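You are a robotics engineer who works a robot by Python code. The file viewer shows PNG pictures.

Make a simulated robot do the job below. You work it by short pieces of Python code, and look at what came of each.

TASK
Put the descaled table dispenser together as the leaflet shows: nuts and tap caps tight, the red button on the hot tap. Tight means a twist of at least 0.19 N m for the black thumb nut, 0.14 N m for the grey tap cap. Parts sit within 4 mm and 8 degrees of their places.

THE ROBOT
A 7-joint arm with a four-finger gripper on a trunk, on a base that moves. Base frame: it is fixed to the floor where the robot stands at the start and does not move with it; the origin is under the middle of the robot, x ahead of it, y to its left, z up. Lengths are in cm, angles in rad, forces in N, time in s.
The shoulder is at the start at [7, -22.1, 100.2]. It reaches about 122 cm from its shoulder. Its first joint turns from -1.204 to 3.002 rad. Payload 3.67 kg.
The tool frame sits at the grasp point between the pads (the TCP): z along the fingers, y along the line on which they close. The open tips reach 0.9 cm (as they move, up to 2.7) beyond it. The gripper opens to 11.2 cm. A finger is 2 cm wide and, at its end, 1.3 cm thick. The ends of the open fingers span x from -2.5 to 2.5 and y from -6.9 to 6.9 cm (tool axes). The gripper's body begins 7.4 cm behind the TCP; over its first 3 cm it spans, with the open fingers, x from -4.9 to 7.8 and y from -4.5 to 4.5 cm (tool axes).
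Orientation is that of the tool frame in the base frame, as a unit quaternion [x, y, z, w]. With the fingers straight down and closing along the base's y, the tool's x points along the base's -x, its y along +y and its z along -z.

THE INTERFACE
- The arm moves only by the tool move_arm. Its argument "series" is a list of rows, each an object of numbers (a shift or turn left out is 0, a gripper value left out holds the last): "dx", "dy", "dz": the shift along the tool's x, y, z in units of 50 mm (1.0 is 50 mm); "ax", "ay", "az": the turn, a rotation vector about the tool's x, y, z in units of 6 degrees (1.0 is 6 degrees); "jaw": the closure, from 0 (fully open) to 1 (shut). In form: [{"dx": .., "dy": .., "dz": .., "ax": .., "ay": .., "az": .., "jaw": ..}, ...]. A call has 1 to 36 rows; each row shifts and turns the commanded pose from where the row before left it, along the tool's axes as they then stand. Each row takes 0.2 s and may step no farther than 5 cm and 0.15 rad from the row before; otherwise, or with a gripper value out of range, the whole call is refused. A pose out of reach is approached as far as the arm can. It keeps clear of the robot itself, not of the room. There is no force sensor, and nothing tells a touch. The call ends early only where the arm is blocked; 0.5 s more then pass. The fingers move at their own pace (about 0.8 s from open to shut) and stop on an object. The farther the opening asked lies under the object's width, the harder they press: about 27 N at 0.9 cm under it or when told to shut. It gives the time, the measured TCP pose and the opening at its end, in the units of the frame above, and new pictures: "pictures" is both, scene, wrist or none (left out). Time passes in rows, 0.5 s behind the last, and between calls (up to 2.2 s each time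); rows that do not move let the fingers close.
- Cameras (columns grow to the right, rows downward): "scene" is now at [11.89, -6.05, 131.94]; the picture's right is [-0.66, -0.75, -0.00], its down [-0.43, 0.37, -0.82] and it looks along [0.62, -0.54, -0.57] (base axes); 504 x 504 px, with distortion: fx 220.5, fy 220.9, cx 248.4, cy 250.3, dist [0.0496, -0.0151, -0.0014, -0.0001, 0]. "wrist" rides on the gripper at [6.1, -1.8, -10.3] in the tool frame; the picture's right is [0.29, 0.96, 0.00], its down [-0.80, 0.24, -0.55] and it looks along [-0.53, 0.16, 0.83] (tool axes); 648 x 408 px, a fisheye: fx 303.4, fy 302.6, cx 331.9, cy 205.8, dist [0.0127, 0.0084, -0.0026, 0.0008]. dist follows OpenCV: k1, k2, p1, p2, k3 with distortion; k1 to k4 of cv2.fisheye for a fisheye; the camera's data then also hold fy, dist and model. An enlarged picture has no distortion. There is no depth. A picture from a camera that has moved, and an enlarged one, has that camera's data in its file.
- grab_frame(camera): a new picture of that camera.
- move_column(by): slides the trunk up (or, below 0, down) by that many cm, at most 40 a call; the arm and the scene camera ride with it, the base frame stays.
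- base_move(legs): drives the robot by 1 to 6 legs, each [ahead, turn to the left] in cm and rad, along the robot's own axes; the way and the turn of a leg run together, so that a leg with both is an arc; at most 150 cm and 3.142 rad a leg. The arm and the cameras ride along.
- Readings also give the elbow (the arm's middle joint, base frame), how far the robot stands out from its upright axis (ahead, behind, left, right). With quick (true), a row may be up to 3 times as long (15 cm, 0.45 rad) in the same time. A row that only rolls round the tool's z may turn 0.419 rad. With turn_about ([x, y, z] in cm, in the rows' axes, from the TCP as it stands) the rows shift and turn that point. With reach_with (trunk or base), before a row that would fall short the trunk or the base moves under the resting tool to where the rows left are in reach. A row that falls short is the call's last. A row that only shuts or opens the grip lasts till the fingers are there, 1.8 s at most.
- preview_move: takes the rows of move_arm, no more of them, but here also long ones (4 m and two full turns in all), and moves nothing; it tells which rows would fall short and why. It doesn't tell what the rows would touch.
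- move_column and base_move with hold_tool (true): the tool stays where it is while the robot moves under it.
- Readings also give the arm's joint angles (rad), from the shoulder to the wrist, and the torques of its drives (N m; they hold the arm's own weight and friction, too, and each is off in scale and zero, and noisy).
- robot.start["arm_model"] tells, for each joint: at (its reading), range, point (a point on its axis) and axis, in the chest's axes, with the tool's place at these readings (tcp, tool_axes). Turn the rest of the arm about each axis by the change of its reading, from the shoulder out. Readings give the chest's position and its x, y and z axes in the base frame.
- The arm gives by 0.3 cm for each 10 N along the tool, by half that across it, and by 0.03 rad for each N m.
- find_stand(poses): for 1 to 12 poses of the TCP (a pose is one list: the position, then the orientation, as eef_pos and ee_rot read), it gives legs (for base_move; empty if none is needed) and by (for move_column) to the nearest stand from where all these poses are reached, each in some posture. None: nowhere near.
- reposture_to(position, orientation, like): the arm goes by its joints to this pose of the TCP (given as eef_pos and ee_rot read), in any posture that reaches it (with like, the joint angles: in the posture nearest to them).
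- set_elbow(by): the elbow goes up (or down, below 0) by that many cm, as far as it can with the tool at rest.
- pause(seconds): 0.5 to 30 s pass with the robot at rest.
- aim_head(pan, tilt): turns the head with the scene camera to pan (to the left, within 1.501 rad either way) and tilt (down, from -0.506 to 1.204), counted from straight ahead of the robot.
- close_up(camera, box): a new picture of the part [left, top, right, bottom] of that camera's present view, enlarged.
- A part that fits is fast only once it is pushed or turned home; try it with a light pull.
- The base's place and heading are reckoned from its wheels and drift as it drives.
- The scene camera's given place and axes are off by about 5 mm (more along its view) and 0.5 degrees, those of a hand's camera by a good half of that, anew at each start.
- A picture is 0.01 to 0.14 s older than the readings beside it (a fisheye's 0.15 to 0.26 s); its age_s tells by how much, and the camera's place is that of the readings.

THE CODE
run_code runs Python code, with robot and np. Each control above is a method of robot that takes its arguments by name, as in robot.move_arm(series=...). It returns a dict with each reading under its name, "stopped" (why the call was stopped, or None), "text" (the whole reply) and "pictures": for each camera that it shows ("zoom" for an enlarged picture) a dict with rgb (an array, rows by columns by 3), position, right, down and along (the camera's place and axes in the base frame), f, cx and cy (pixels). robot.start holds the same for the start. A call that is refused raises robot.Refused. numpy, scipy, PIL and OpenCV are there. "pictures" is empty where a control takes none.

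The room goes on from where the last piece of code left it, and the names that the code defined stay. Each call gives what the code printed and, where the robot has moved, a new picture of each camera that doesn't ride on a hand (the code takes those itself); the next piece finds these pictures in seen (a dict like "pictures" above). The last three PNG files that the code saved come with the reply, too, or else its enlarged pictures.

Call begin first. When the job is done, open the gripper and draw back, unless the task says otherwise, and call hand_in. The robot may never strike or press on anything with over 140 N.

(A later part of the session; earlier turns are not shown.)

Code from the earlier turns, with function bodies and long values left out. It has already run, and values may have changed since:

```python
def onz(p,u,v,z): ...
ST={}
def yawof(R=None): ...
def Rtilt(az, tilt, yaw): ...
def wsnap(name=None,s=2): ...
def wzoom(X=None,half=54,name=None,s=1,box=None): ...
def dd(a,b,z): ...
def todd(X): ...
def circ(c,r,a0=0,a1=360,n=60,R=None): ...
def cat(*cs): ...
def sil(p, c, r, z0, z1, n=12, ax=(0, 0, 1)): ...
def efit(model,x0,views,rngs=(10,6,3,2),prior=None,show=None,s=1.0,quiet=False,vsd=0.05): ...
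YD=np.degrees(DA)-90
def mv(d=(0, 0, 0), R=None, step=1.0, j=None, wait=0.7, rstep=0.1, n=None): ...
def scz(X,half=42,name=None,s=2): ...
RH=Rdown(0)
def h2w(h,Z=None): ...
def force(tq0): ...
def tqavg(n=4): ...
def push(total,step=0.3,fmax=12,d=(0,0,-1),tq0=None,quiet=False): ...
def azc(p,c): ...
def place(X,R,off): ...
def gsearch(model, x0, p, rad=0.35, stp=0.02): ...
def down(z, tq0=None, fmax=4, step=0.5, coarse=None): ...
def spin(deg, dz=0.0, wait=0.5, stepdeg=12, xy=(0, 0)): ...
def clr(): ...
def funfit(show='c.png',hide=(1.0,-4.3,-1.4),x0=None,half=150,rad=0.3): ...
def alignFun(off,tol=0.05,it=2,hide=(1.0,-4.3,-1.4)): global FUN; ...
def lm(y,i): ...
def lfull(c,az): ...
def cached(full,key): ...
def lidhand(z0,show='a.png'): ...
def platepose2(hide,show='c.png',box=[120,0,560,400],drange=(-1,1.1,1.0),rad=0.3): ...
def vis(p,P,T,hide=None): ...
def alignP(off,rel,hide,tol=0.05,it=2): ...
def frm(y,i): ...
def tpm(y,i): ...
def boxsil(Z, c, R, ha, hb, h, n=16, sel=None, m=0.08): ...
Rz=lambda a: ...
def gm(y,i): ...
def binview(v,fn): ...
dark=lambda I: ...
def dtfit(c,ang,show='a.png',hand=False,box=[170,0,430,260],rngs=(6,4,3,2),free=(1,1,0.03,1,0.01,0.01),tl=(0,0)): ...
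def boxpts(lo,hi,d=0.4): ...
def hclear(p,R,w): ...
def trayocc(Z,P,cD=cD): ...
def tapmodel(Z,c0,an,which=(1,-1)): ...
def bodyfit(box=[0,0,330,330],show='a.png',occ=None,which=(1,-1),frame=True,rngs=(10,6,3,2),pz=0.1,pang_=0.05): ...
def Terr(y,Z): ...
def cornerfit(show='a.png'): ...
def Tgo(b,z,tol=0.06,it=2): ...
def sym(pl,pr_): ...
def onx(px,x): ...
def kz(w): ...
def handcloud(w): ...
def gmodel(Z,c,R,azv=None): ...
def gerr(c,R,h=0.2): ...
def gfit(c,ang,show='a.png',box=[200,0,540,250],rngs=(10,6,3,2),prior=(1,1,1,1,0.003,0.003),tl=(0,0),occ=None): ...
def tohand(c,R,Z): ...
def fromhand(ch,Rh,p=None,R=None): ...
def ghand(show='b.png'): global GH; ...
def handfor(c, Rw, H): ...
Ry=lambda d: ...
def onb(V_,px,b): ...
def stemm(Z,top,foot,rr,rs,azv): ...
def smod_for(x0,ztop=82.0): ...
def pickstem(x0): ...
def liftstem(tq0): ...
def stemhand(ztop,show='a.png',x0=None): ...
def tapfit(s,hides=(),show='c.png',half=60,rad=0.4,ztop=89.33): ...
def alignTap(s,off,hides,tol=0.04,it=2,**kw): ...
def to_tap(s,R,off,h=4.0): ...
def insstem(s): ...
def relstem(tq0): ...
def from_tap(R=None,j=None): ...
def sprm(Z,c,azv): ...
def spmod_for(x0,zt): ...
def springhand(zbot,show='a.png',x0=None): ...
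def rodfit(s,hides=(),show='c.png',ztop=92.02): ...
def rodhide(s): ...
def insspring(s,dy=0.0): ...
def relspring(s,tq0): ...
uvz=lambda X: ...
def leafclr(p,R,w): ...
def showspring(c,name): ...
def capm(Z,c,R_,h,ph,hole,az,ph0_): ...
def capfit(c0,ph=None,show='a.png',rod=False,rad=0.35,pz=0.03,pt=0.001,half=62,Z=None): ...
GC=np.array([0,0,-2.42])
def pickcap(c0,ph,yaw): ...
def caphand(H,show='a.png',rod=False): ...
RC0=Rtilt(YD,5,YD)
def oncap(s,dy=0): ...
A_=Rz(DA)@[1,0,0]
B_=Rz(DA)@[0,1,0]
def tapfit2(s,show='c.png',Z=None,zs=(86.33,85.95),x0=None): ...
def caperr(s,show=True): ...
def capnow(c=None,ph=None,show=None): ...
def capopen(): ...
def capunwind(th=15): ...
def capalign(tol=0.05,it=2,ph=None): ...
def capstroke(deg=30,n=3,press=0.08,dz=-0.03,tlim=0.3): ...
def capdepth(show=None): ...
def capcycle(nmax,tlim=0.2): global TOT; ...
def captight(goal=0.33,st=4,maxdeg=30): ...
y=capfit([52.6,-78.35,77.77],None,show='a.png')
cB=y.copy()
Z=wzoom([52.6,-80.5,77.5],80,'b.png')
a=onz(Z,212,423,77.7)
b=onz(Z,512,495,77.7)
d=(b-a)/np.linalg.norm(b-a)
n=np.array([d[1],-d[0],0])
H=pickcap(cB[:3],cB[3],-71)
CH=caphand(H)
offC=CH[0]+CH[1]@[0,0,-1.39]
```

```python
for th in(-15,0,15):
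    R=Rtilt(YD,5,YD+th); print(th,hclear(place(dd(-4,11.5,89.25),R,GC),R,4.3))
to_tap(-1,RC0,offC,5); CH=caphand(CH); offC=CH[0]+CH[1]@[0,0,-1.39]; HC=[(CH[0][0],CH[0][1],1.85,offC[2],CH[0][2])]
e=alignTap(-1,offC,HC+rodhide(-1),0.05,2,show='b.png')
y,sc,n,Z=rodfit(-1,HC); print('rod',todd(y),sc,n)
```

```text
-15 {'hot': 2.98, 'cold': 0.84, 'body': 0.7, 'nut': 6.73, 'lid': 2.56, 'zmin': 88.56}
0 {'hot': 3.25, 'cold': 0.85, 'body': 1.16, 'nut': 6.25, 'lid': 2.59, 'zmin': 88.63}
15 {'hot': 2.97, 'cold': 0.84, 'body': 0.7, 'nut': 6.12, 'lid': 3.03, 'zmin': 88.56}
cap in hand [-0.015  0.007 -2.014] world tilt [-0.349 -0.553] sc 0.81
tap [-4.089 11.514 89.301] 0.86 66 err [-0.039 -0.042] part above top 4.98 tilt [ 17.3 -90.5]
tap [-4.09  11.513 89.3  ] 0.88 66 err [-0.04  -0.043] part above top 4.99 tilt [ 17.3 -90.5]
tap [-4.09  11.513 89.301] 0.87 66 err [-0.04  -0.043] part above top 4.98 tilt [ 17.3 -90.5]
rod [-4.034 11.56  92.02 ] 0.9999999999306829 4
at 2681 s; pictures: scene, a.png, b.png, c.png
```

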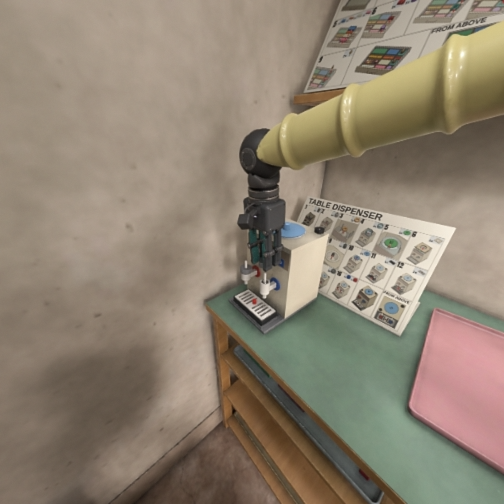

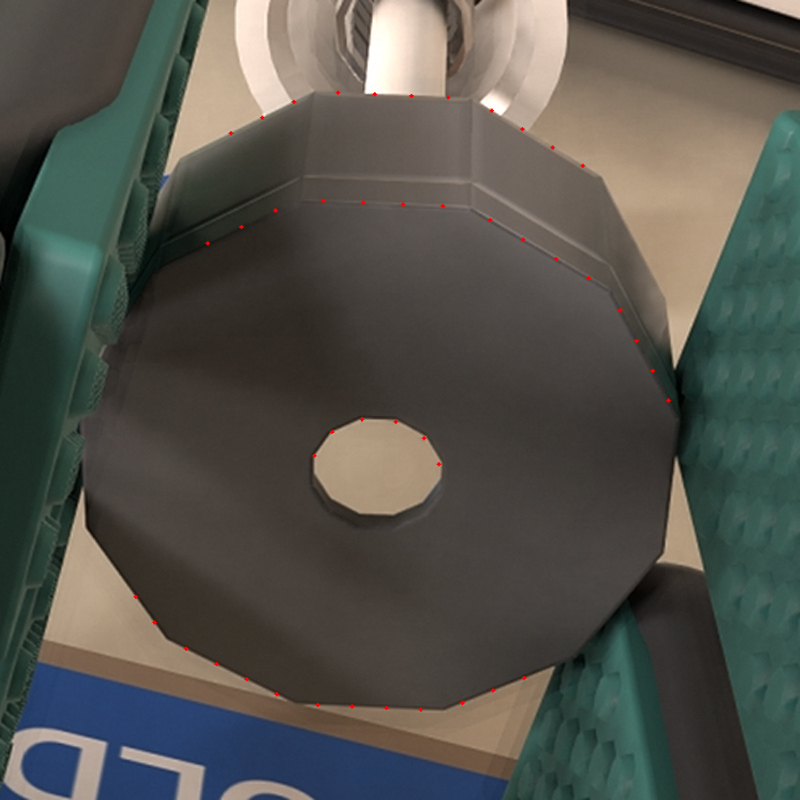

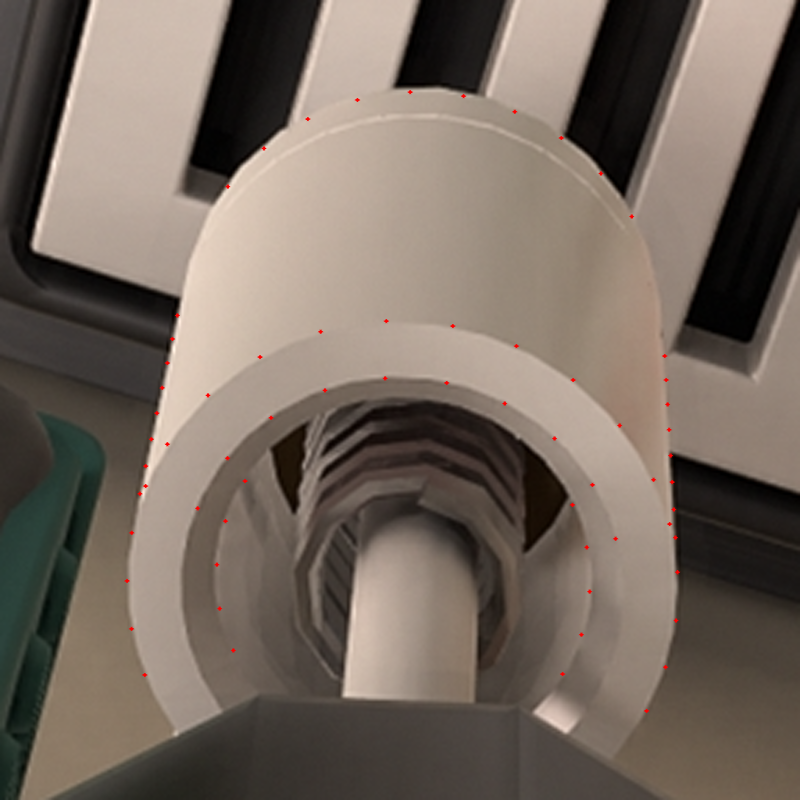

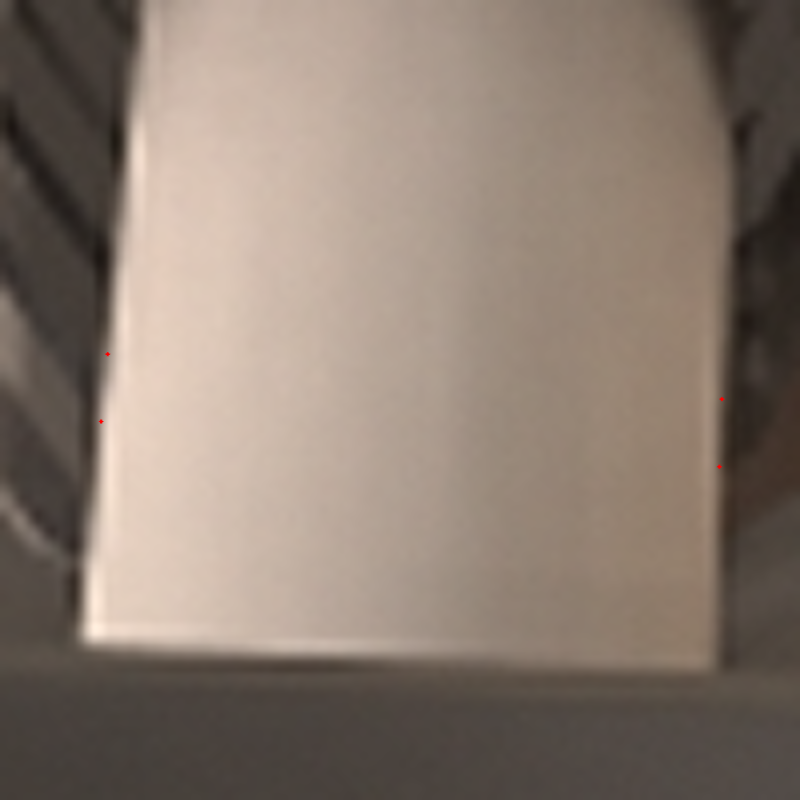

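```python
down(ST['p'][2]-(h2w(offC)[2]-89.32-2.0),step=0.5,fmax=2.0); e=alignTap(-1,offC,HC+rodhide(-1),0.05,3,show='b.png')
tq0=push(1.35,0.15,fmax=1.6,quiet=False); F=force(tq0); print('over the rod',F[:3].round(1),h2w(offC)[2])
e,yC=caperr(-1)
```

```text
tap [-4.047 11.587 89.345] 0.91 25 err [ 0.008 -0.09 ] part above top 2.18 tilt [ 17.1 -90.3]
tap [-4.017 11.62  89.343] 0.88 28 err [-0.097  0.008] part above top 2.10 tilt [ 18.2 -90.5]
tap [-4.061 11.594 89.316] 0.92 30 err [ 0.022 -0.037] part above top 2.10 tilt [ 17.1 -89.9]
  cmd 0.15 went 0.00 p [103.86 -26.2   94.74] F [-0.   0.   0.1] M [-0.04 -0.02 -0.  ] w 3.27
  cmd 0.30 went 0.24 p [103.88 -26.26  94.5 ] F [0.1 0.2 0. ] M [-0.04  0.    0.01] w 3.27
  cmd 0.45 went 0.30 p [103.77 -26.28  94.44] F [-0.2 -0.3 -0.3] M [ 0.04 -0.06  0.  ] w 3.27
  cmd 0.60 went 0.40 p [103.87 -26.15  94.34] F [-0.2 -0.4 -0.3] M [ 0.02 -0.09  0.02] w 3.27
  cmd 0.75 went 0.65 p [103.83 -26.34  94.09] F [-0.1  0.4  0.1] M [-0.08 -0.01  0.02] w 3.27
  cmd 0.90 went 0.75 p [103.78 -26.21  93.99] F [-0.3  0.1  0. ] M [-0.05 -0.03  0.01] w 3.27
  cmd 1.05 went 0.95 p [103.81 -26.26  93.79] F [-0.2  0.1 -0.2] M [-0.04 -0.03  0.01] w 3.27
  cmd 1.20 went 1.06 p [103.91 -26.2   93.68] F [-0.2  0.1  0. ] M [-0.04 -0.07 -0.01] w 3.27
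  cmd 1.35 went 1.22 p [103.81 -26.28  93.52] F [-0.2  0.3 -0. ] M [-0.06 -0.03  0.01] w 3.27
over the rod [-0.2  0.3 -0. ] 90.12352791386007
fit [103.998 -26.473] n 24 med|r| 0.16 inl 1.00 
tap [-4.026 11.426] cap [-4.146 11.549 91.501] tilt [ 0.  -0.8] err(a,b) [ 0.12  -0.123]
at 2698 s; pictures: scene, b.png, c.png, a.png
```

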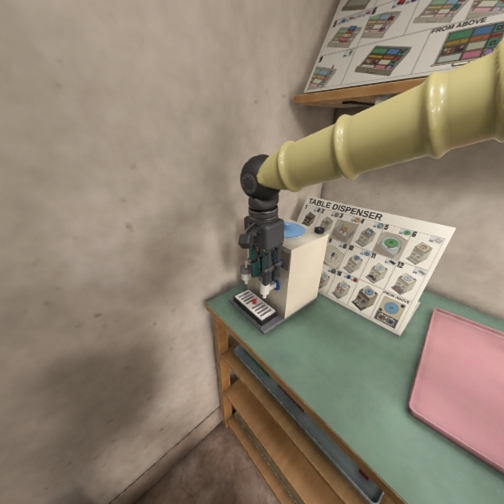

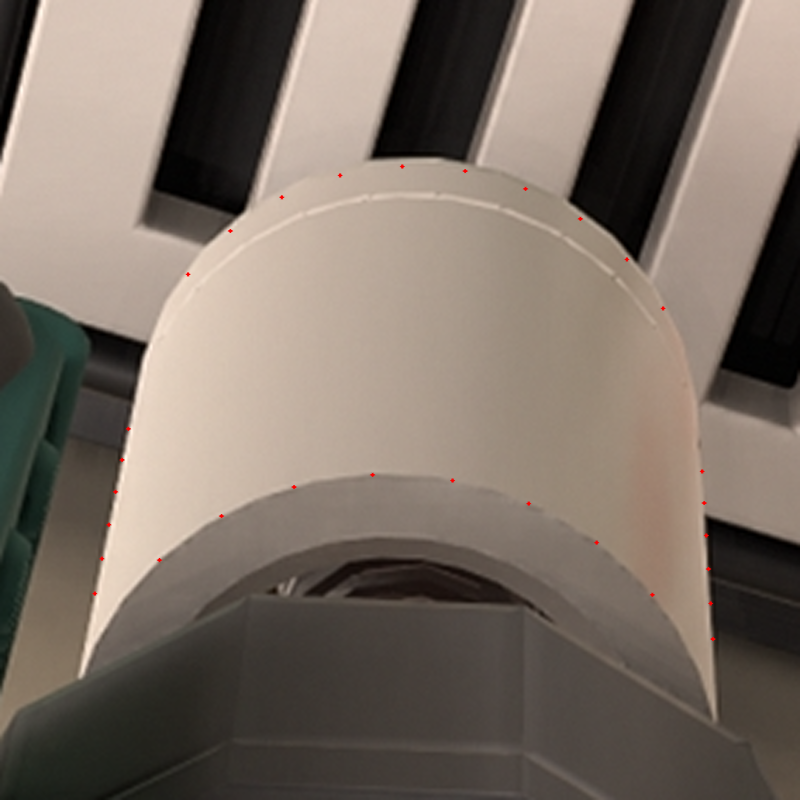

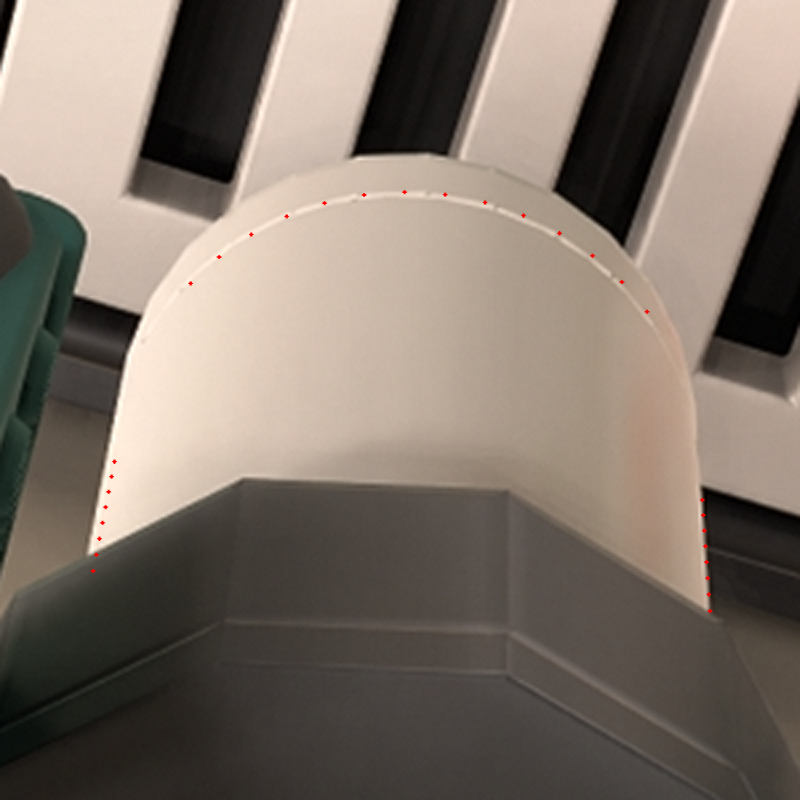

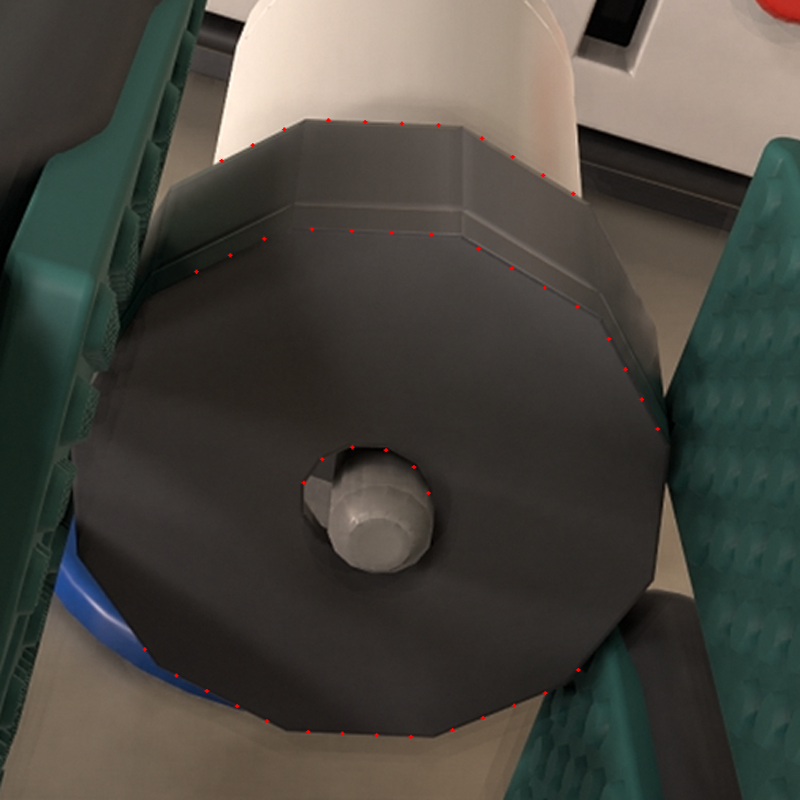

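```python
def tapfit2(s,show='c.png',Z=None,zs=(86.25,85.87),x0=None):
    X=dd(4*s,11.53,89.33) if x0 is None else x0
    if Z is None: W=wsnap(); Z=wzoom(X-[0,0,0.3],60)
    az=azc(Z,X[:2])
    def full(y):
        c=np.array([y[0],y[1],0.])
        return cat(sil(Z,c[:2],1.3,86.3,87.3,8),circ(c+[0,0,zs[1]],1.3,az-50,az+50,14),circ(c+[0,0,zs[0]-0.03],1.3,az-50,az+50,14))
    x,sc=gsearch(full,X[:2],Z,0.3,0.015)
    y=efit(lambda y,i:tuple(a[:30] for a in full(y)),x,[Z],(3,2),show=show,quiet=True); return y,Z
e,yC=caperr(-1,False); mv(np.r_[0.7*e,0]); push(0.55,0.2,fmax=1.6,tq0=tq0,quiet=True); e,yC=caperr(-1,False)
for k in range(3):
    if np.linalg.norm(e)<0.045: break
    mv(np.r_[0.8*e,0]); tqavg(2); print('F',force(tq0)[:3].round(1),ST['p']); e,yC=caperr(-1)
e,yC=caperr(-1)
```

```text
tap [-4.074 11.548] cap [-4.144 11.55  91.503] tilt [-0.1 -0.8] err(a,b) [ 0.07  -0.002]
tap [-4.006 11.448] cap [-4.017 11.486 90.994] tilt [-0.  -0.9] err(a,b) [ 0.011 -0.038]
tap [-4.006 11.448] cap [-4.015 11.486 90.992] tilt [-0.2 -0.8] err(a,b) [ 0.01  -0.038]
at 2702 s; pictures: scene, c.png, a.png
```

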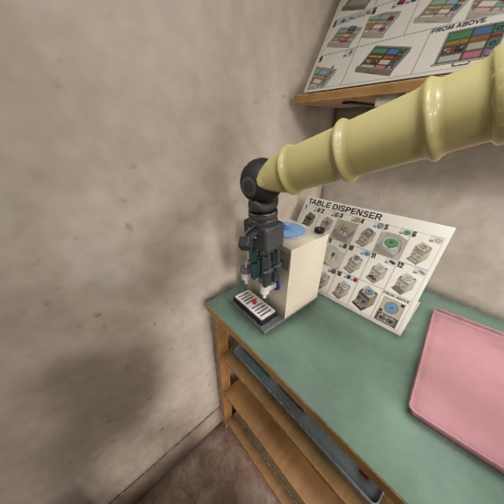

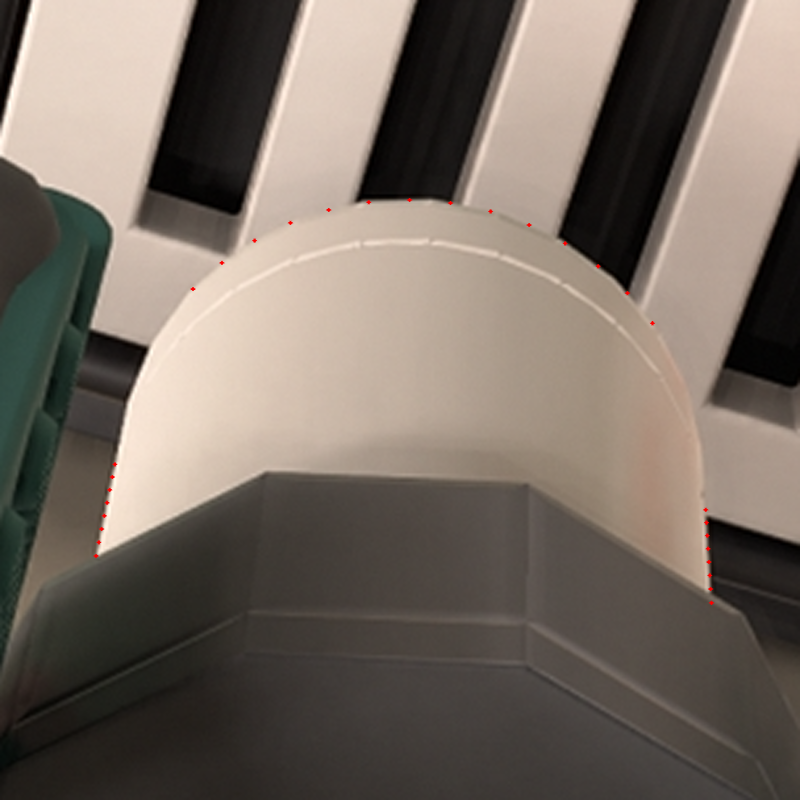

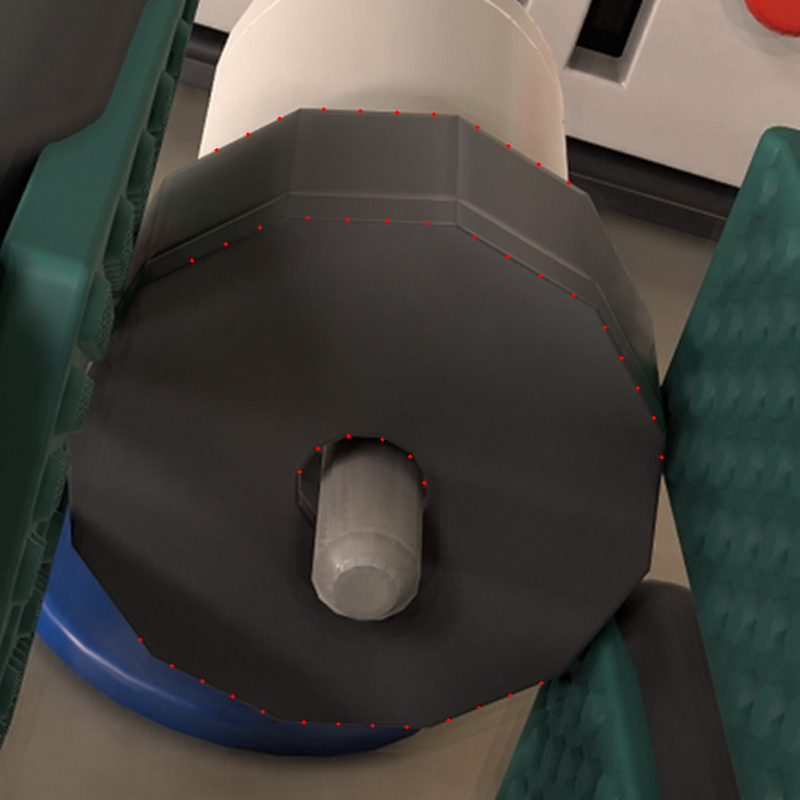

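```python
tq0=tqavg(2); push(1.2,0.12,fmax=2.8,tq0=tq0); e,yC=caperr(-1)
```

```text
cmd 0.12 went 0.12 p [103.82 -26.09  92.86] F [-0.2  0.5  0.2] M [-0.06  0.04 -0.01] w 3.27
  cmd 0.24 went 0.26 p [103.83 -26.15  92.72] F [0.1 0.4 0.1] M [-0.08  0.03  0.01] w 3.27
  cmd 0.36 went 0.19 p [103.87 -26.13  92.79] F [ 0.1  0.3 -2.9] M [-0.06  0.04  0.03] w 3.27
tap [-4.04  11.504] cap [-4.074 11.655 90.756] tilt [-0.6 -0.6] err(a,b) [ 0.034 -0.151]
at 2706 s; pictures: scene, c.png, a.png
```

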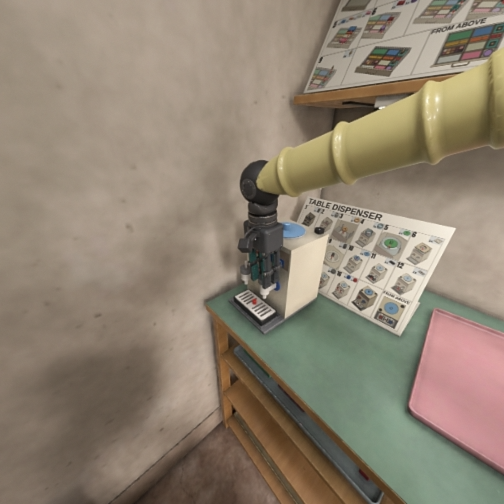

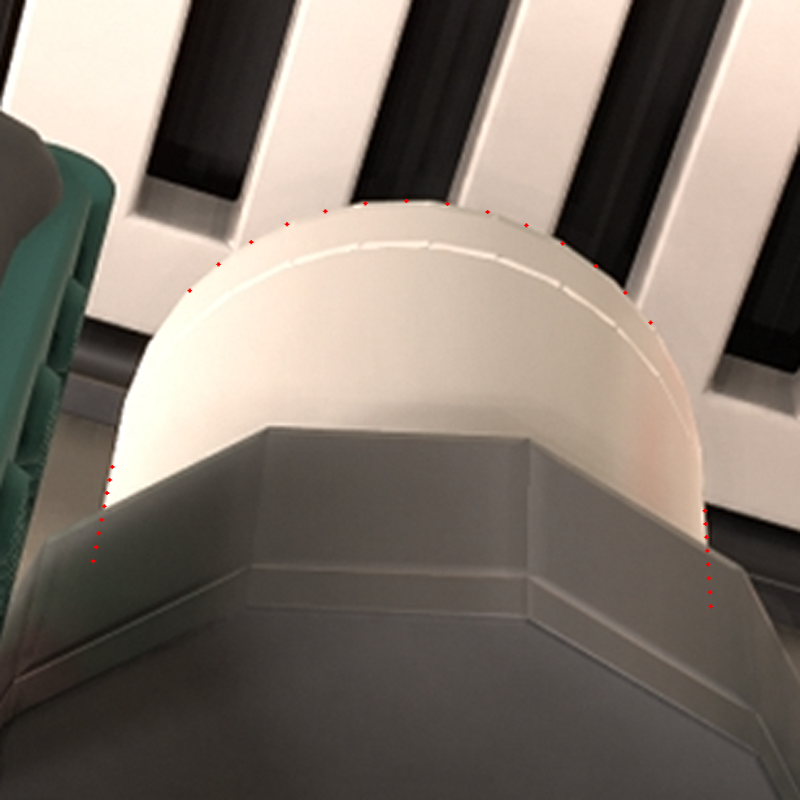

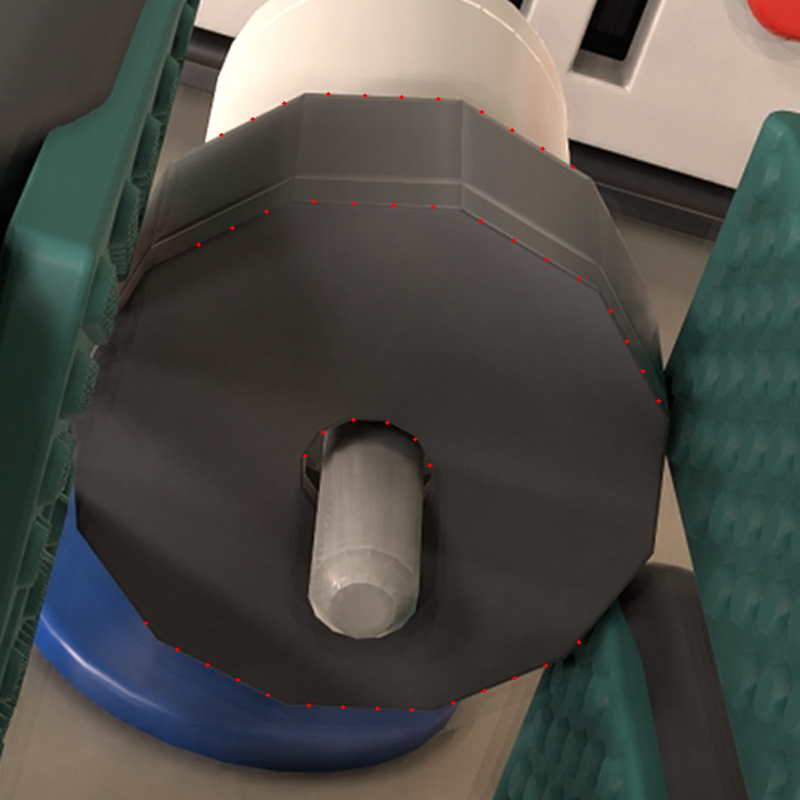

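```python
mv([0,0,0.12]); mv(np.r_[0.85*e,0]); tqavg(2); print(force(tq0)[:3].round(1)); e,yC=caperr(-1,False)
if np.linalg.norm(e)>0.05: mv(np.r_[0.8*e,0]); e,yC=caperr(-1,False)
push(1.0,0.12,fmax=2.8,tq0=tq0); e,yC=caperr(-1)
```

```text
[ 0.3 -1.6  0.3]
tap [-4.052 11.614] cap [-4.059 11.542 90.656] tilt [-0.1 -0.9] err(a,b) [0.007 0.072]
tap [-4.051 11.616] cap [-4.057 11.545 90.655] tilt [-0.1 -0.9] err(a,b) [0.005 0.07 ]
  cmd 0.11 went 0.09 p [103.94 -26.2   92.55] F [ 0.1 -0.4 -0.3] M [-0.12 -0.01 -0.02] w 3.27
  cmd 0.22 went 0.08 p [103.95 -26.21  92.56] F [ 0.3 -0.5 -0.2] M [-0.15  0.04 -0.  ] w 3.27
  cmd 0.33 went 0.30 p [103.86 -26.34  92.34] F [-0.8 -0.   0.1] M [-0.07  0.05  0.01] w 3.27
  cmd 0.44 went 0.61 p [103.98 -26.15  92.03] F [ 0.  -0.7  0.1] M [-0.17 -0.06  0.07] w 3.27
  cmd 0.56 went 0.61 p [103.98 -26.15  92.03] F [ 0.1 -0.6 -2.6] M [-0.08 -0.01  0.01] w 3.27
  cmd 0.67 went 0.61 p [103.98 -26.15  92.03] F [ 0.5 -0.1 -5.1] M [-0.17 -0.03 -0.01] w 3.27
tap [-4.053 11.584] cap [-4.047 11.522 90.03 ] tilt [ 0.1 -0.4] err(a,b) [-0.006  0.062]
at 2716 s; pictures: scene, c.png, a.png
```

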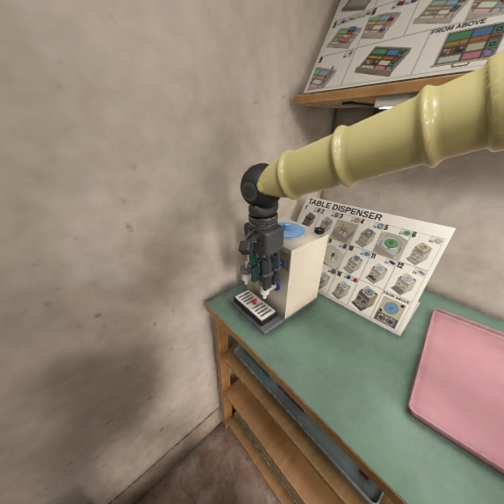

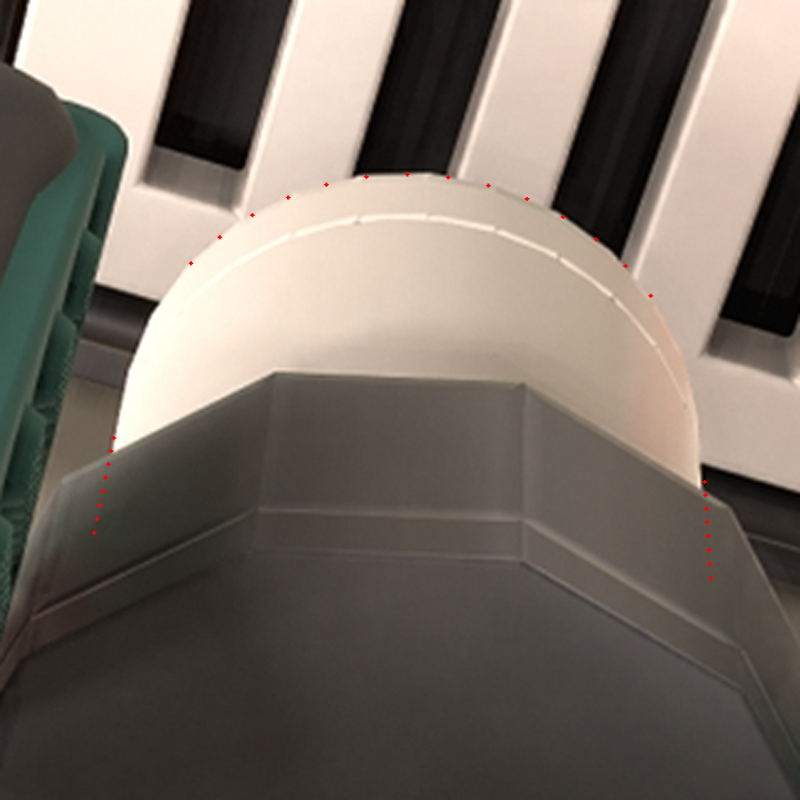

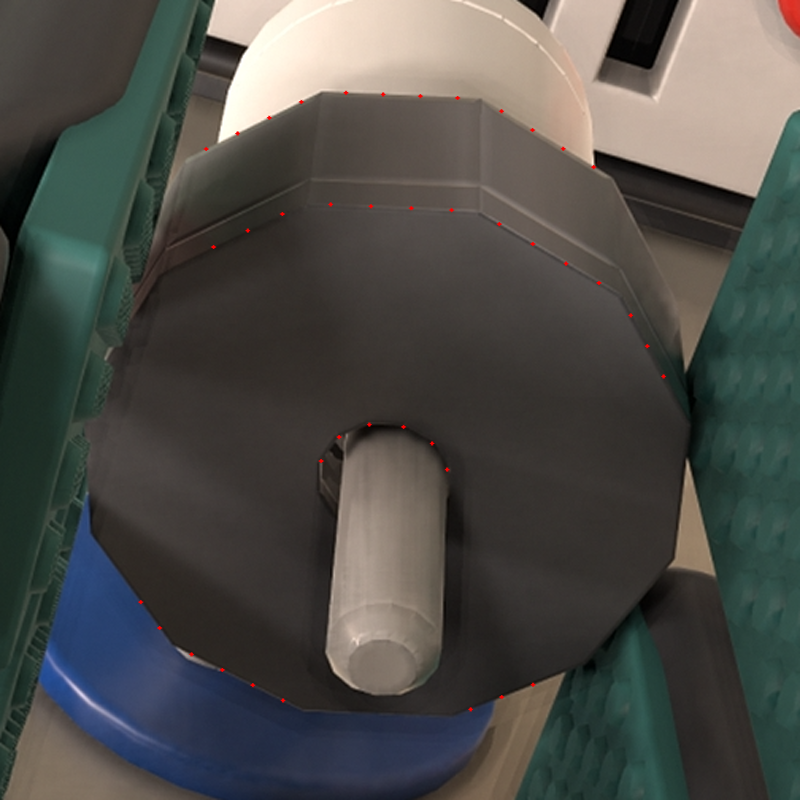

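```python
mv([0,0,0.08]); capnow(yC[:3]); print('top above seam %.3f'%capdepth()[0])
for k in range(3):
    spin(5,0.005); print('yaw %.1f'%(yawof()-YD),'t7 %.2f'%ST['tq'][6],force(tq0)[:3].round(1),ST['w'])
capopen(); capunwind(15); capalign(); print('top above seam %.3f'%capdepth()[0]); print(hclear(ST['p'],ST['R'],4.3)); TOT=15
capcycle(8,tlim=0.16); capnow(show='a.png'); print(hclear(ST['p'],ST['R'],4.3),ST['w'],yawof()-YD)
```

```text
cap [-4.042 11.521 90.034] phase 9.7 tilt [ 0. -0.] sc 0.80
top above seam 3.890
yaw -4.9 t7 -0.19 [-0.7 -2.9 -2.9] 3.27
yaw -9.8 t7 -0.24 [-0.1 -1.6 -3.6] 3.27
yaw -14.6 t7 -0.17 [ 0.1 -1.8 -3.5] 3.27
  cap [-4.174 11.5   90.059] phase 25.7 tilt [-0. -0.] sc 0.83
  cap [-4.114 11.528 90.04 ] phase 25.5 tilt [-0.1 -0. ] sc 0.80
  cap [-4.135 11.65  90.02 ] phase 25.6 tilt [-0.1 -0. ] sc 0.80
  align err [-0.03  0.01 -0.04] zaxis [ 0.019 -0.093 -0.996]
top above seam 3.865
{'hot': 3.06, 'cold': 0.78, 'body': 0.88, 'nut': 6.38, 'lid': 3.37, 'zmin': 88.93}
  grip w 3.26 F [-0.4 -0.7 -0.3] t7 -0.18
   4.8: t7 -0.29 F [-0.2 -1.7  0.3] w 3.26 | -4.9: t7 -0.18 F [ 1.2 -2.5 -1.6] w 3.26 | -15.1: t7 -0.21 F [ 0.2 -3.7 -0.7] w 3.26
total 45 t 0.03
  cap [-4.13  11.47  90.111] phase 25.6 tilt [-0.1 -0. ] sc 0.68
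  align err [-0.03 -0.01 -0.02] zaxis [ 0.018 -0.09  -0.996]
  top above seam 3.845 (18.6)
  grip w 3.27 F [1.3 2.1 0.1] t7 -0.27
   4.8: t7 -0.25 F [ 0.1 -2.2  0.2] w 3.27 | -5.2: t7 -0.26 F [-0.7 -3.1  0.6] w 3.27 | -15.1: t7 -0.23 F [-1.9 -6.4 -0. ] w 3.27
total 75 t 0.01
  cap [-4.103 11.6   90.024] phase 26.0 tilt [-0. -0.] sc 0.79
  cap [-4.057 11.54  90.07 ] phase 26.0 tilt [-0.1 -0. ] sc 0.78
  align err [-0.   -0.07  0.07] zaxis [ 0.018 -0.09  -0.996]
  top above seam 3.835 (19.1)
  grip w 3.25 F [ 3.7 -2.4  5.1] t7 -0.21
   4.8: t7 -0.18 F [ 3.4  1.5 -1.5] w 3.25 | -5.3: t7 -0.19 F [ 3.3  1.4 -1.8] w 3.25 | -15.0: t7 -0.27 F [ 1.5  0.3 -0.1] w 3.25
total 104 t -0.03
  cap [-4.095 11.548 89.98 ] phase 26.2 tilt [-0.1 -0. ] sc 0.77
  cap [-4.094 11.563 89.983] phase 26.3 tilt [-0.1 -0. ] sc 0.85
  align err [-0.01 -0.04  0.08] zaxis [ 0.018 -0.09  -0.996]
  top above seam 3.820 (19.1)
  grip w 3.24 F [-0.1 -0.4 -0.4] t7 -0.24
   5.1: t7 -0.19 F [-3.2 -0.3 -0.3] w 3.24 | -4.8: t7 -0.24 F [-3.8 -1.1 -0.7] w 3.24 | -14.5: t7 -0.20 F [ 1.  -3.2 -2.2] w 3.24
total 134 t 0.04
  cap [-4.097 11.525 90.032] phase 26.4 tilt [-0.1 -0. ] sc 0.77
  align err [-0.03  0.   -0.  ] zaxis [ 0.02  -0.087 -0.996]
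  top above seam 3.805 (18.9)
  grip w 3.29 F [-0.3 -0.4 -0.2] t7 -0.19
   4.6: t7 -0.18 F [ 2.1  1.1 -3. ] w 3.27 | -5.3: t7 -0.24 F [ 1.4 -0.1 -2.9] w 3.27 | -15.3: t7 -0.18 F [ 1.9 -0.4 -3.9] w 3.27
total 164 t 0.06
  cap [-4.004 11.493 90.004] phase 26.6 tilt [-0.1  0. ] sc 0.78
  align err [-0.03 -0.04  0.04] zaxis [ 0.018 -0.087 -0.996]
  top above seam 3.790 (17.7)
  grip w 3.24 F [ 0.  -0.4  0.1] t7 -0.20
   5.0: t7 -0.22 F [-0.3 -1.5 -2.8] w 3.24 | -5.1: t7 -0.24 F [-3.5 -0.6 -2.1] w 3.24 | -15.2: t7 -0.33 F [ 0.1 -0.2  0.1] w 3.24
total 194 t -0.09
  cap [-4.078 11.507 90.021] phase 26.4 tilt [-0.1 -0. ] sc 0.80
  cap [-4.039 11.451 89.932] phase 26.6 tilt [-0.1 -0. ] sc 0.78
  align err [ 0.04 -0.07  0.02] zaxis [ 0.017 -0.089 -0.996]
  top above seam 3.775 (18.4)
  grip w 3.23 F [ 0.2 -0.5 -0.4] t7 -0.30
   5.0: t7 -0.18 F [ 1.  -1.9 -3.9] w 3.23 | -5.0: t7 -0.18 F [ 1.8 -0.8 -4.2] w 3.23 | -15.0: t7 -0.28 F [-1.2 -3.2 -3.8] w 3.23
total 224 t -0.04
  cap [-4.028 11.554 89.985] phase 26.5 tilt [-0.1 -0. ] sc 0.79
  cap [-4.148 11.6   89.933] phase 26.5 tilt [-0.1 -0. ] sc 0.77
  align err [-0.04  0.07 -0.01] zaxis [ 0.021 -0.089 -0.996]
  top above seam 3.750 (17.9)
  grip w 3.28 F [-0.3 -0.3 -0.3] t7 -0.21
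   5.0: t7 -0.21 F [ 2.2  1.2 -0.7] w 3.28 | -4.9: t7 -0.17 F [ 1.3 -1.4 -1.2] w 3.25 | -14.8: t7 -0.18 F [ 0.6 -3.5 -1.5] w 3.25
total 254 t 0.06
  cap [-4.069 11.55  90.033] phase 26.4 tilt [-0.1 -0. ] sc 0.75
  cap [-4.126 11.572 89.959] phase 26.5 tilt [-0.1  0. ] sc 0.78
  align err [-0.02 -0.04  0.05] zaxis [ 0.017 -0.092 -0.996]
  top above seam 3.735 (19.9)
  cap [-4.126 11.565 89.947] phase 26.5 tilt [-0.1  0. ] sc 0.83
{'hot': 3.07, 'cold': 0.76, 'body': 0.82, 'nut': 6.34, 'lid': 3.29, 'zmin': 88.81} 4.22 15.05917567298134
at 2825 s; pictures: scene, a.png
```

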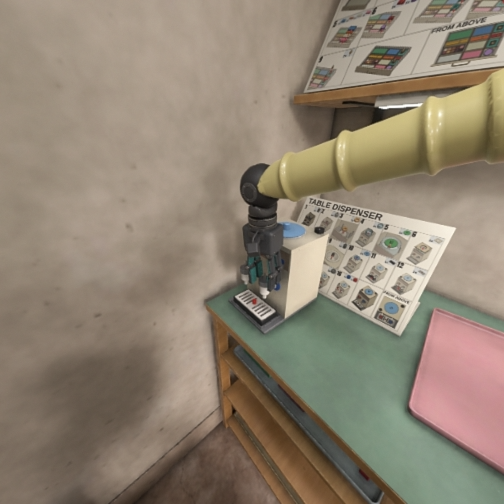

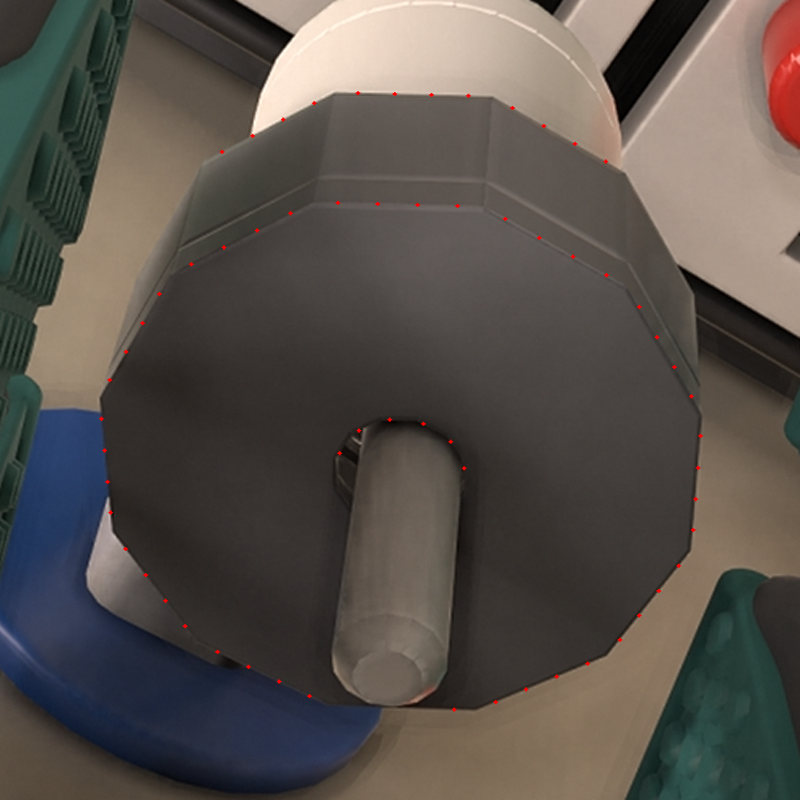

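```python
import io,contextlib
def quietrun(f,keep=('total','top above','torque rise','{')):
    b=io.StringIO()
    try:
        with contextlib.redirect_stdout(b): r=f()
    finally:
        print(' ; '.join(l.strip() for l in b.getvalue().splitlines() if l.strip().startswith(keep))); ST['log']=b.getvalue()
    return r
quietrun(lambda:capcycle(11,tlim=0.16)); capnow(show='a.png'); print(hclear(ST['p'],ST['R'],4.3),ST['w'],yawof()-YD)
```

```text
total 284 t 0.09 ; top above seam 3.715 (18.6) ; total 314 t 0.06 ; top above seam 3.700 (18.9) ; total 344 t 0.02 ; top above seam 3.685 (19.1) ; total 374 t 0.02 ; top above seam 3.660 (17.6) ; total 404 t -0.04 ; top above seam 3.655 (18.9) ; total 434 t 0.07 ; top above seam 3.635 (18.9) ; total 464 t -0.06 ; top above seam 3.610 (20.0) ; total 494 t 0.04 ; top above seam 3.605 (18.1) ; total 523 t 0.04 ; top above seam 3.595 (19.3) ; total 554 t 0.02 ; top above seam 3.580 (19.1) ; total 584 t 0.06 ; top above seam 3.550 (18.3)
  cap [-4.045 11.554 89.736] phase 26.9 tilt [-0.1 -0. ] sc 0.80
{'hot': 2.94, 'cold': 0.81, 'body': 0.68, 'nut': 6.13, 'lid': 3.06, 'zmin': 88.59} 4.25 14.906026939925965
at 2955 s; pictures: scene, a.png
```

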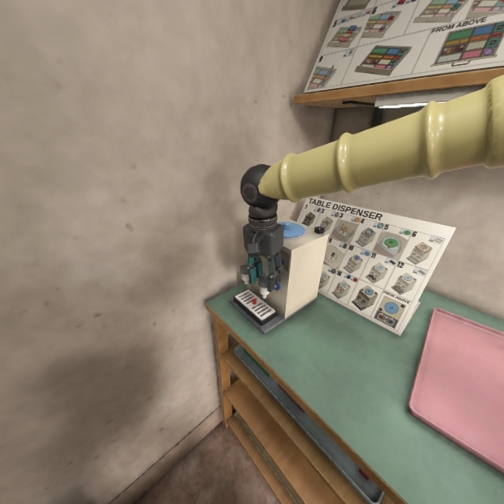

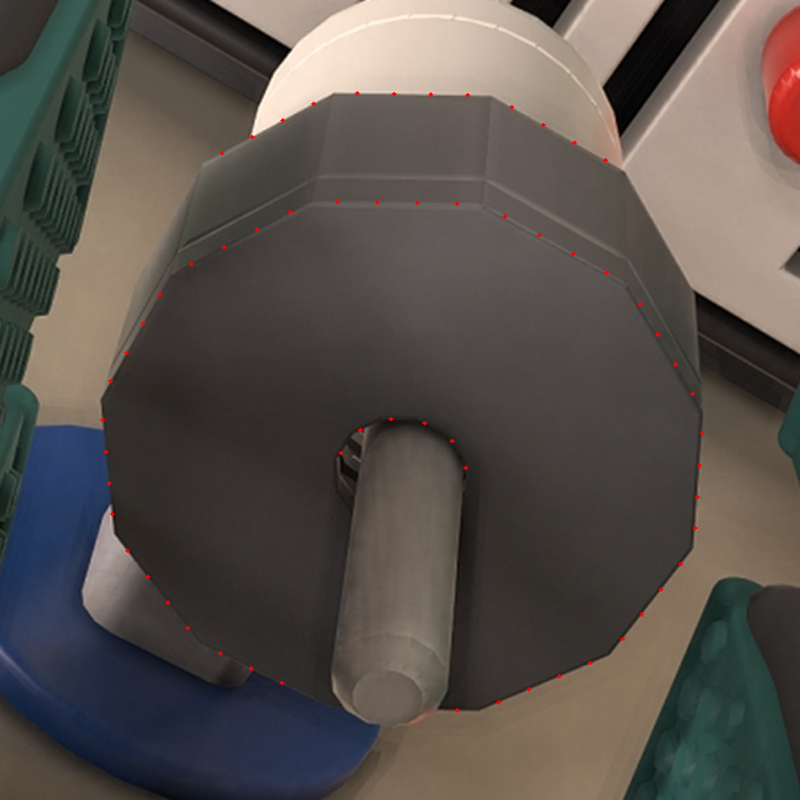

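```python
quietrun(lambda:capcycle(12,tlim=0.16)); print(ST['log'][-420:]); capnow(show='a.png'); print(hclear(ST['p'],ST['R'],4.3),ST['w'],yawof()-YD)
```

```text
total 614 t 0.02 ; top above seam 3.540 (19.4) ; total 644 t 0.07 ; top above seam 3.525 (19.5) ; total 674 t -0.03 ; top above seam 3.495 (19.1) ; total 704 t -0.01 ; top above seam 3.490 (19.1) ; total 734 t -0.02 ; top above seam 3.465 (18.8) ; total 764 t 0.09 ; top above seam 3.450 (19.2) ; total 794 t -0.04 ; top above seam 3.435 (19.7) ; total 824 t 0.00 ; top above seam 3.415 (19.5) ; total 853 t 0.04 ; top above seam 3.410 (19.0) ; total 883 t 0.17 ; torque rise
9 | -15.0: t7 -0.20 F [ 1.4 -2.8 -1.6] w 3.25
total 853 t 0.04
  cap [-4.06  11.524 89.589] phase 27.1 tilt [-0.1 -0. ] sc 0.74
  align err [-0.01  0.01 -0.02] zaxis [ 0.017 -0.085 -0.996]
  top above seam 3.410 (19.0)
  grip w 3.27 F [-0.4 -1.1  0.2] t7 -0.27
   5.1: t7 -0.26 F [-0.3 -0.5 -2.5] w 3.27 | -5.3: t7 -0.21 F [ 0.3 -2.4 -2.8] w 3.22 | -14.9: t7 -0.07 F [ 1.1 -2.9 -4.8] w 3.22
total 883 t 0.17
torque rise

  cap [-4.192 11.516 89.617] phase 27.6 tilt [0.1 0. ] sc 0.96
{'hot': 3.19, 'cold': 0.64, 'body': 0.73, 'nut': 6.92, 'lid': 2.68, 'zmin': 88.58} 3.22 -14.864088108002747
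at 3071 s; pictures: scene, a.png
```

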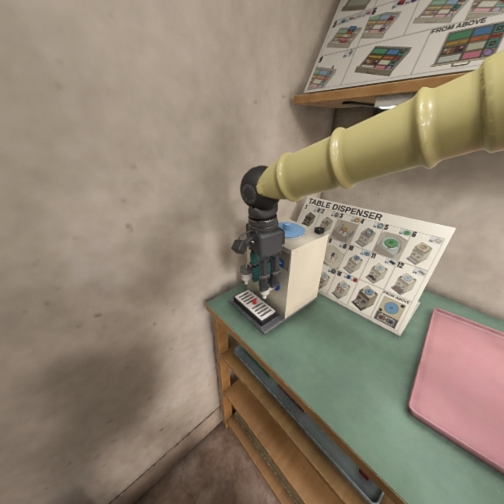

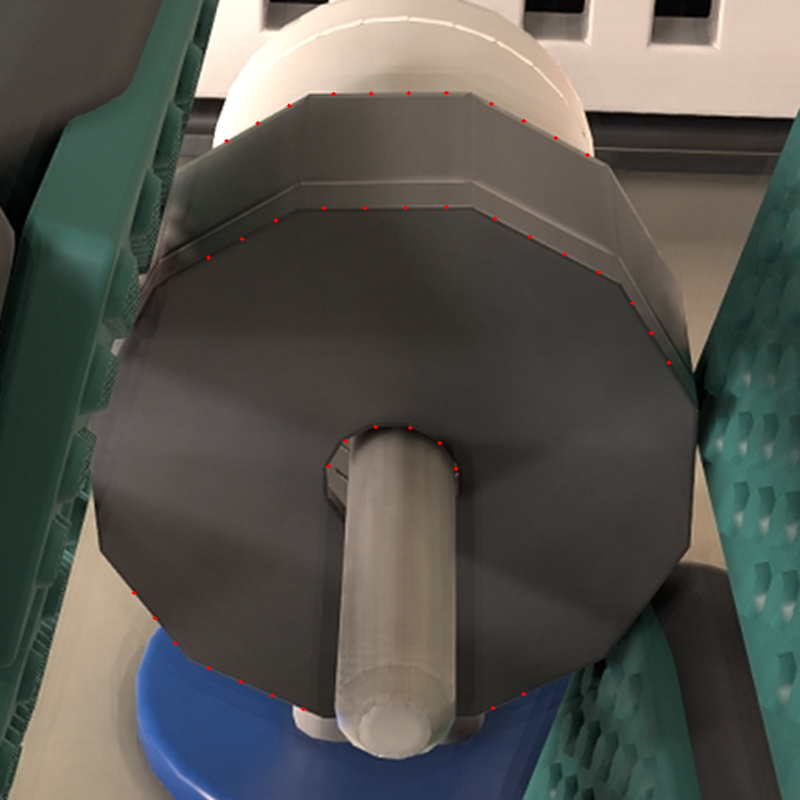

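```python
spin(-2,0); capopen(); capunwind(15); capalign(it=1,tol=0.06); print('top above seam %.3f'%capdepth()[0]); print('free t7',tqavg(4)[6]+0.24)
print(captight(0.36,4,28)); capnow(show='a.png')
```

```text
cap [-4.051 11.516 89.588] phase 28.9 tilt [-0.  0.] sc 0.83
  cap [-4.1   11.597 89.624] phase 28.9 tilt [-0.  0.] sc 0.81
  align err [ 0.05 -0.05 -0.  ] zaxis [ 0.018 -0.087 -0.996]
top above seam 3.390
free t7 -0.0025000000000000022
  grip w 3.26 F [ 0.2 -0.8 -0.5] t7 -0.20
11.5: twist 0.09 F [ 0.5 -0.7 -0.3] w 3.26  cap [-4.131 11.618 89.636] phase 25.3 tilt [ 0. -0.] sc 0.80
7.4: twist 0.11 F [ 3.2 -2.4 -3.1] w 3.26  cap [-4.098 11.55  89.6  ] phase 21.5 tilt [ 0. -0.] sc 0.77
3.7: twist 0.14 F [ 3.2 -2.5 -2. ] w 3.26  cap [-4.086 11.566 89.604] phase 17.8 tilt [ 0. -0.] sc 0.81
-0.5: twist 0.25 F [ 2.6  0.1 -3.5] w 3.26  cap [-4.155 11.62  89.606] phase 14.0 tilt [ 0. -0.] sc 0.81
-4.4: twist 0.11 F [ 4.9 -1.5 -2.7] w 3.26  cap [-4.148 11.543 89.545] phase 10.6 tilt [ 0. -0.] sc 0.82
-7.9: twist 0.45 F [ 2.1  0.5 -0.7] w 3.27  cap [-4.185 11.613 89.545] phase 10.0 tilt [0. 0.] sc 0.88
True
  cap [-4.184 11.614 89.547] phase 9.9 tilt [0. 0.] sc 0.92
at 3100 s; pictures: scene, a.png
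```

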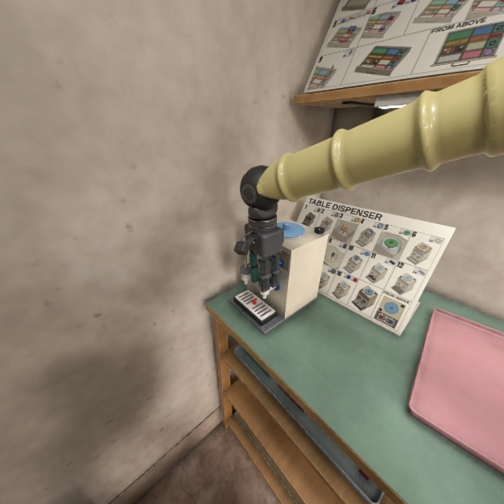

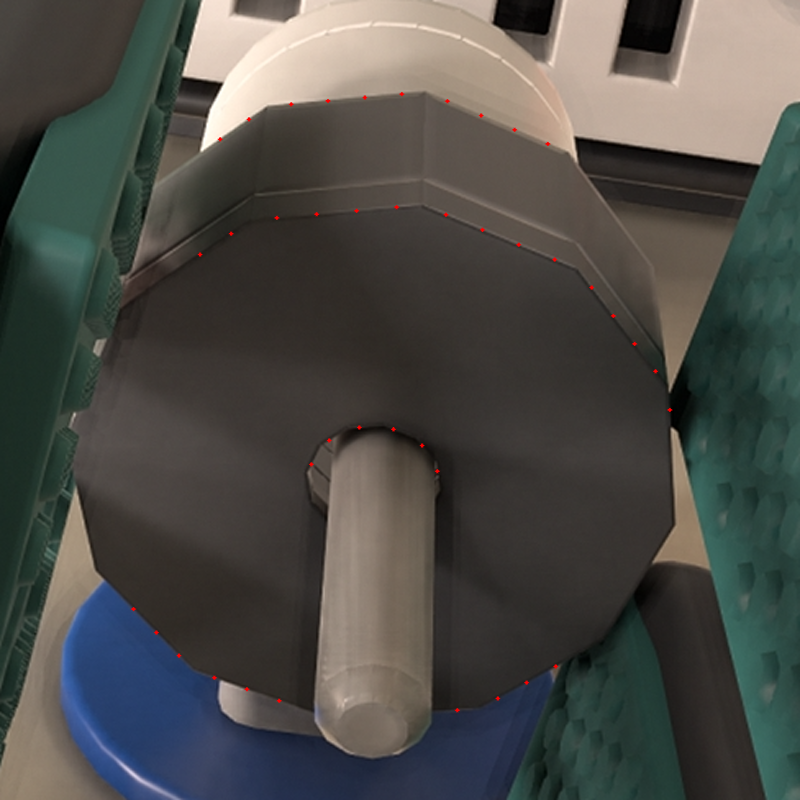

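```python
spin(2.5,0); d=tqavg(3)[6]+0.24; print('%.1f twist %.2f w %.2f'%(yawof()-YD,d,ST['w'])); capnow()
spin(-4,0); print(tqavg(2)[6]+0.24); capopen(); y=capnow(); print('top above seam %.3f'%capdepth()[0]); CAPB=y.copy()
mv([0,0,0],RC0); mv([0,0,1.5]); mv(np.r_[0.5*B_[:2],3.0]); mv(4*A_+[0,0,1.5]+1.0*B_); print(hclear(ST['p'],ST['R'],4.3)); W=wsnap('a.png')
Sz=scz(dd(0,11.46,88.5),24,'b.png',2)
```

```text
-10.2 twist 0.53 w 3.33
  cap [-4.135 11.567 89.611] phase 9.9 tilt [0. 0.] sc 0.90
-0.09000000000000002
  cap [-4.165 11.599 89.658] phase 10.3 tilt [0.1 0. ] sc 0.88
top above seam 3.390
{'hot': 5.41, 'cold': 5.38, 'body': 2.98, 'nut': 4.34, 'lid': 5.84, 'zmin': 94.57}
at 3114 s; pictures: scene, a.png, b.png
```

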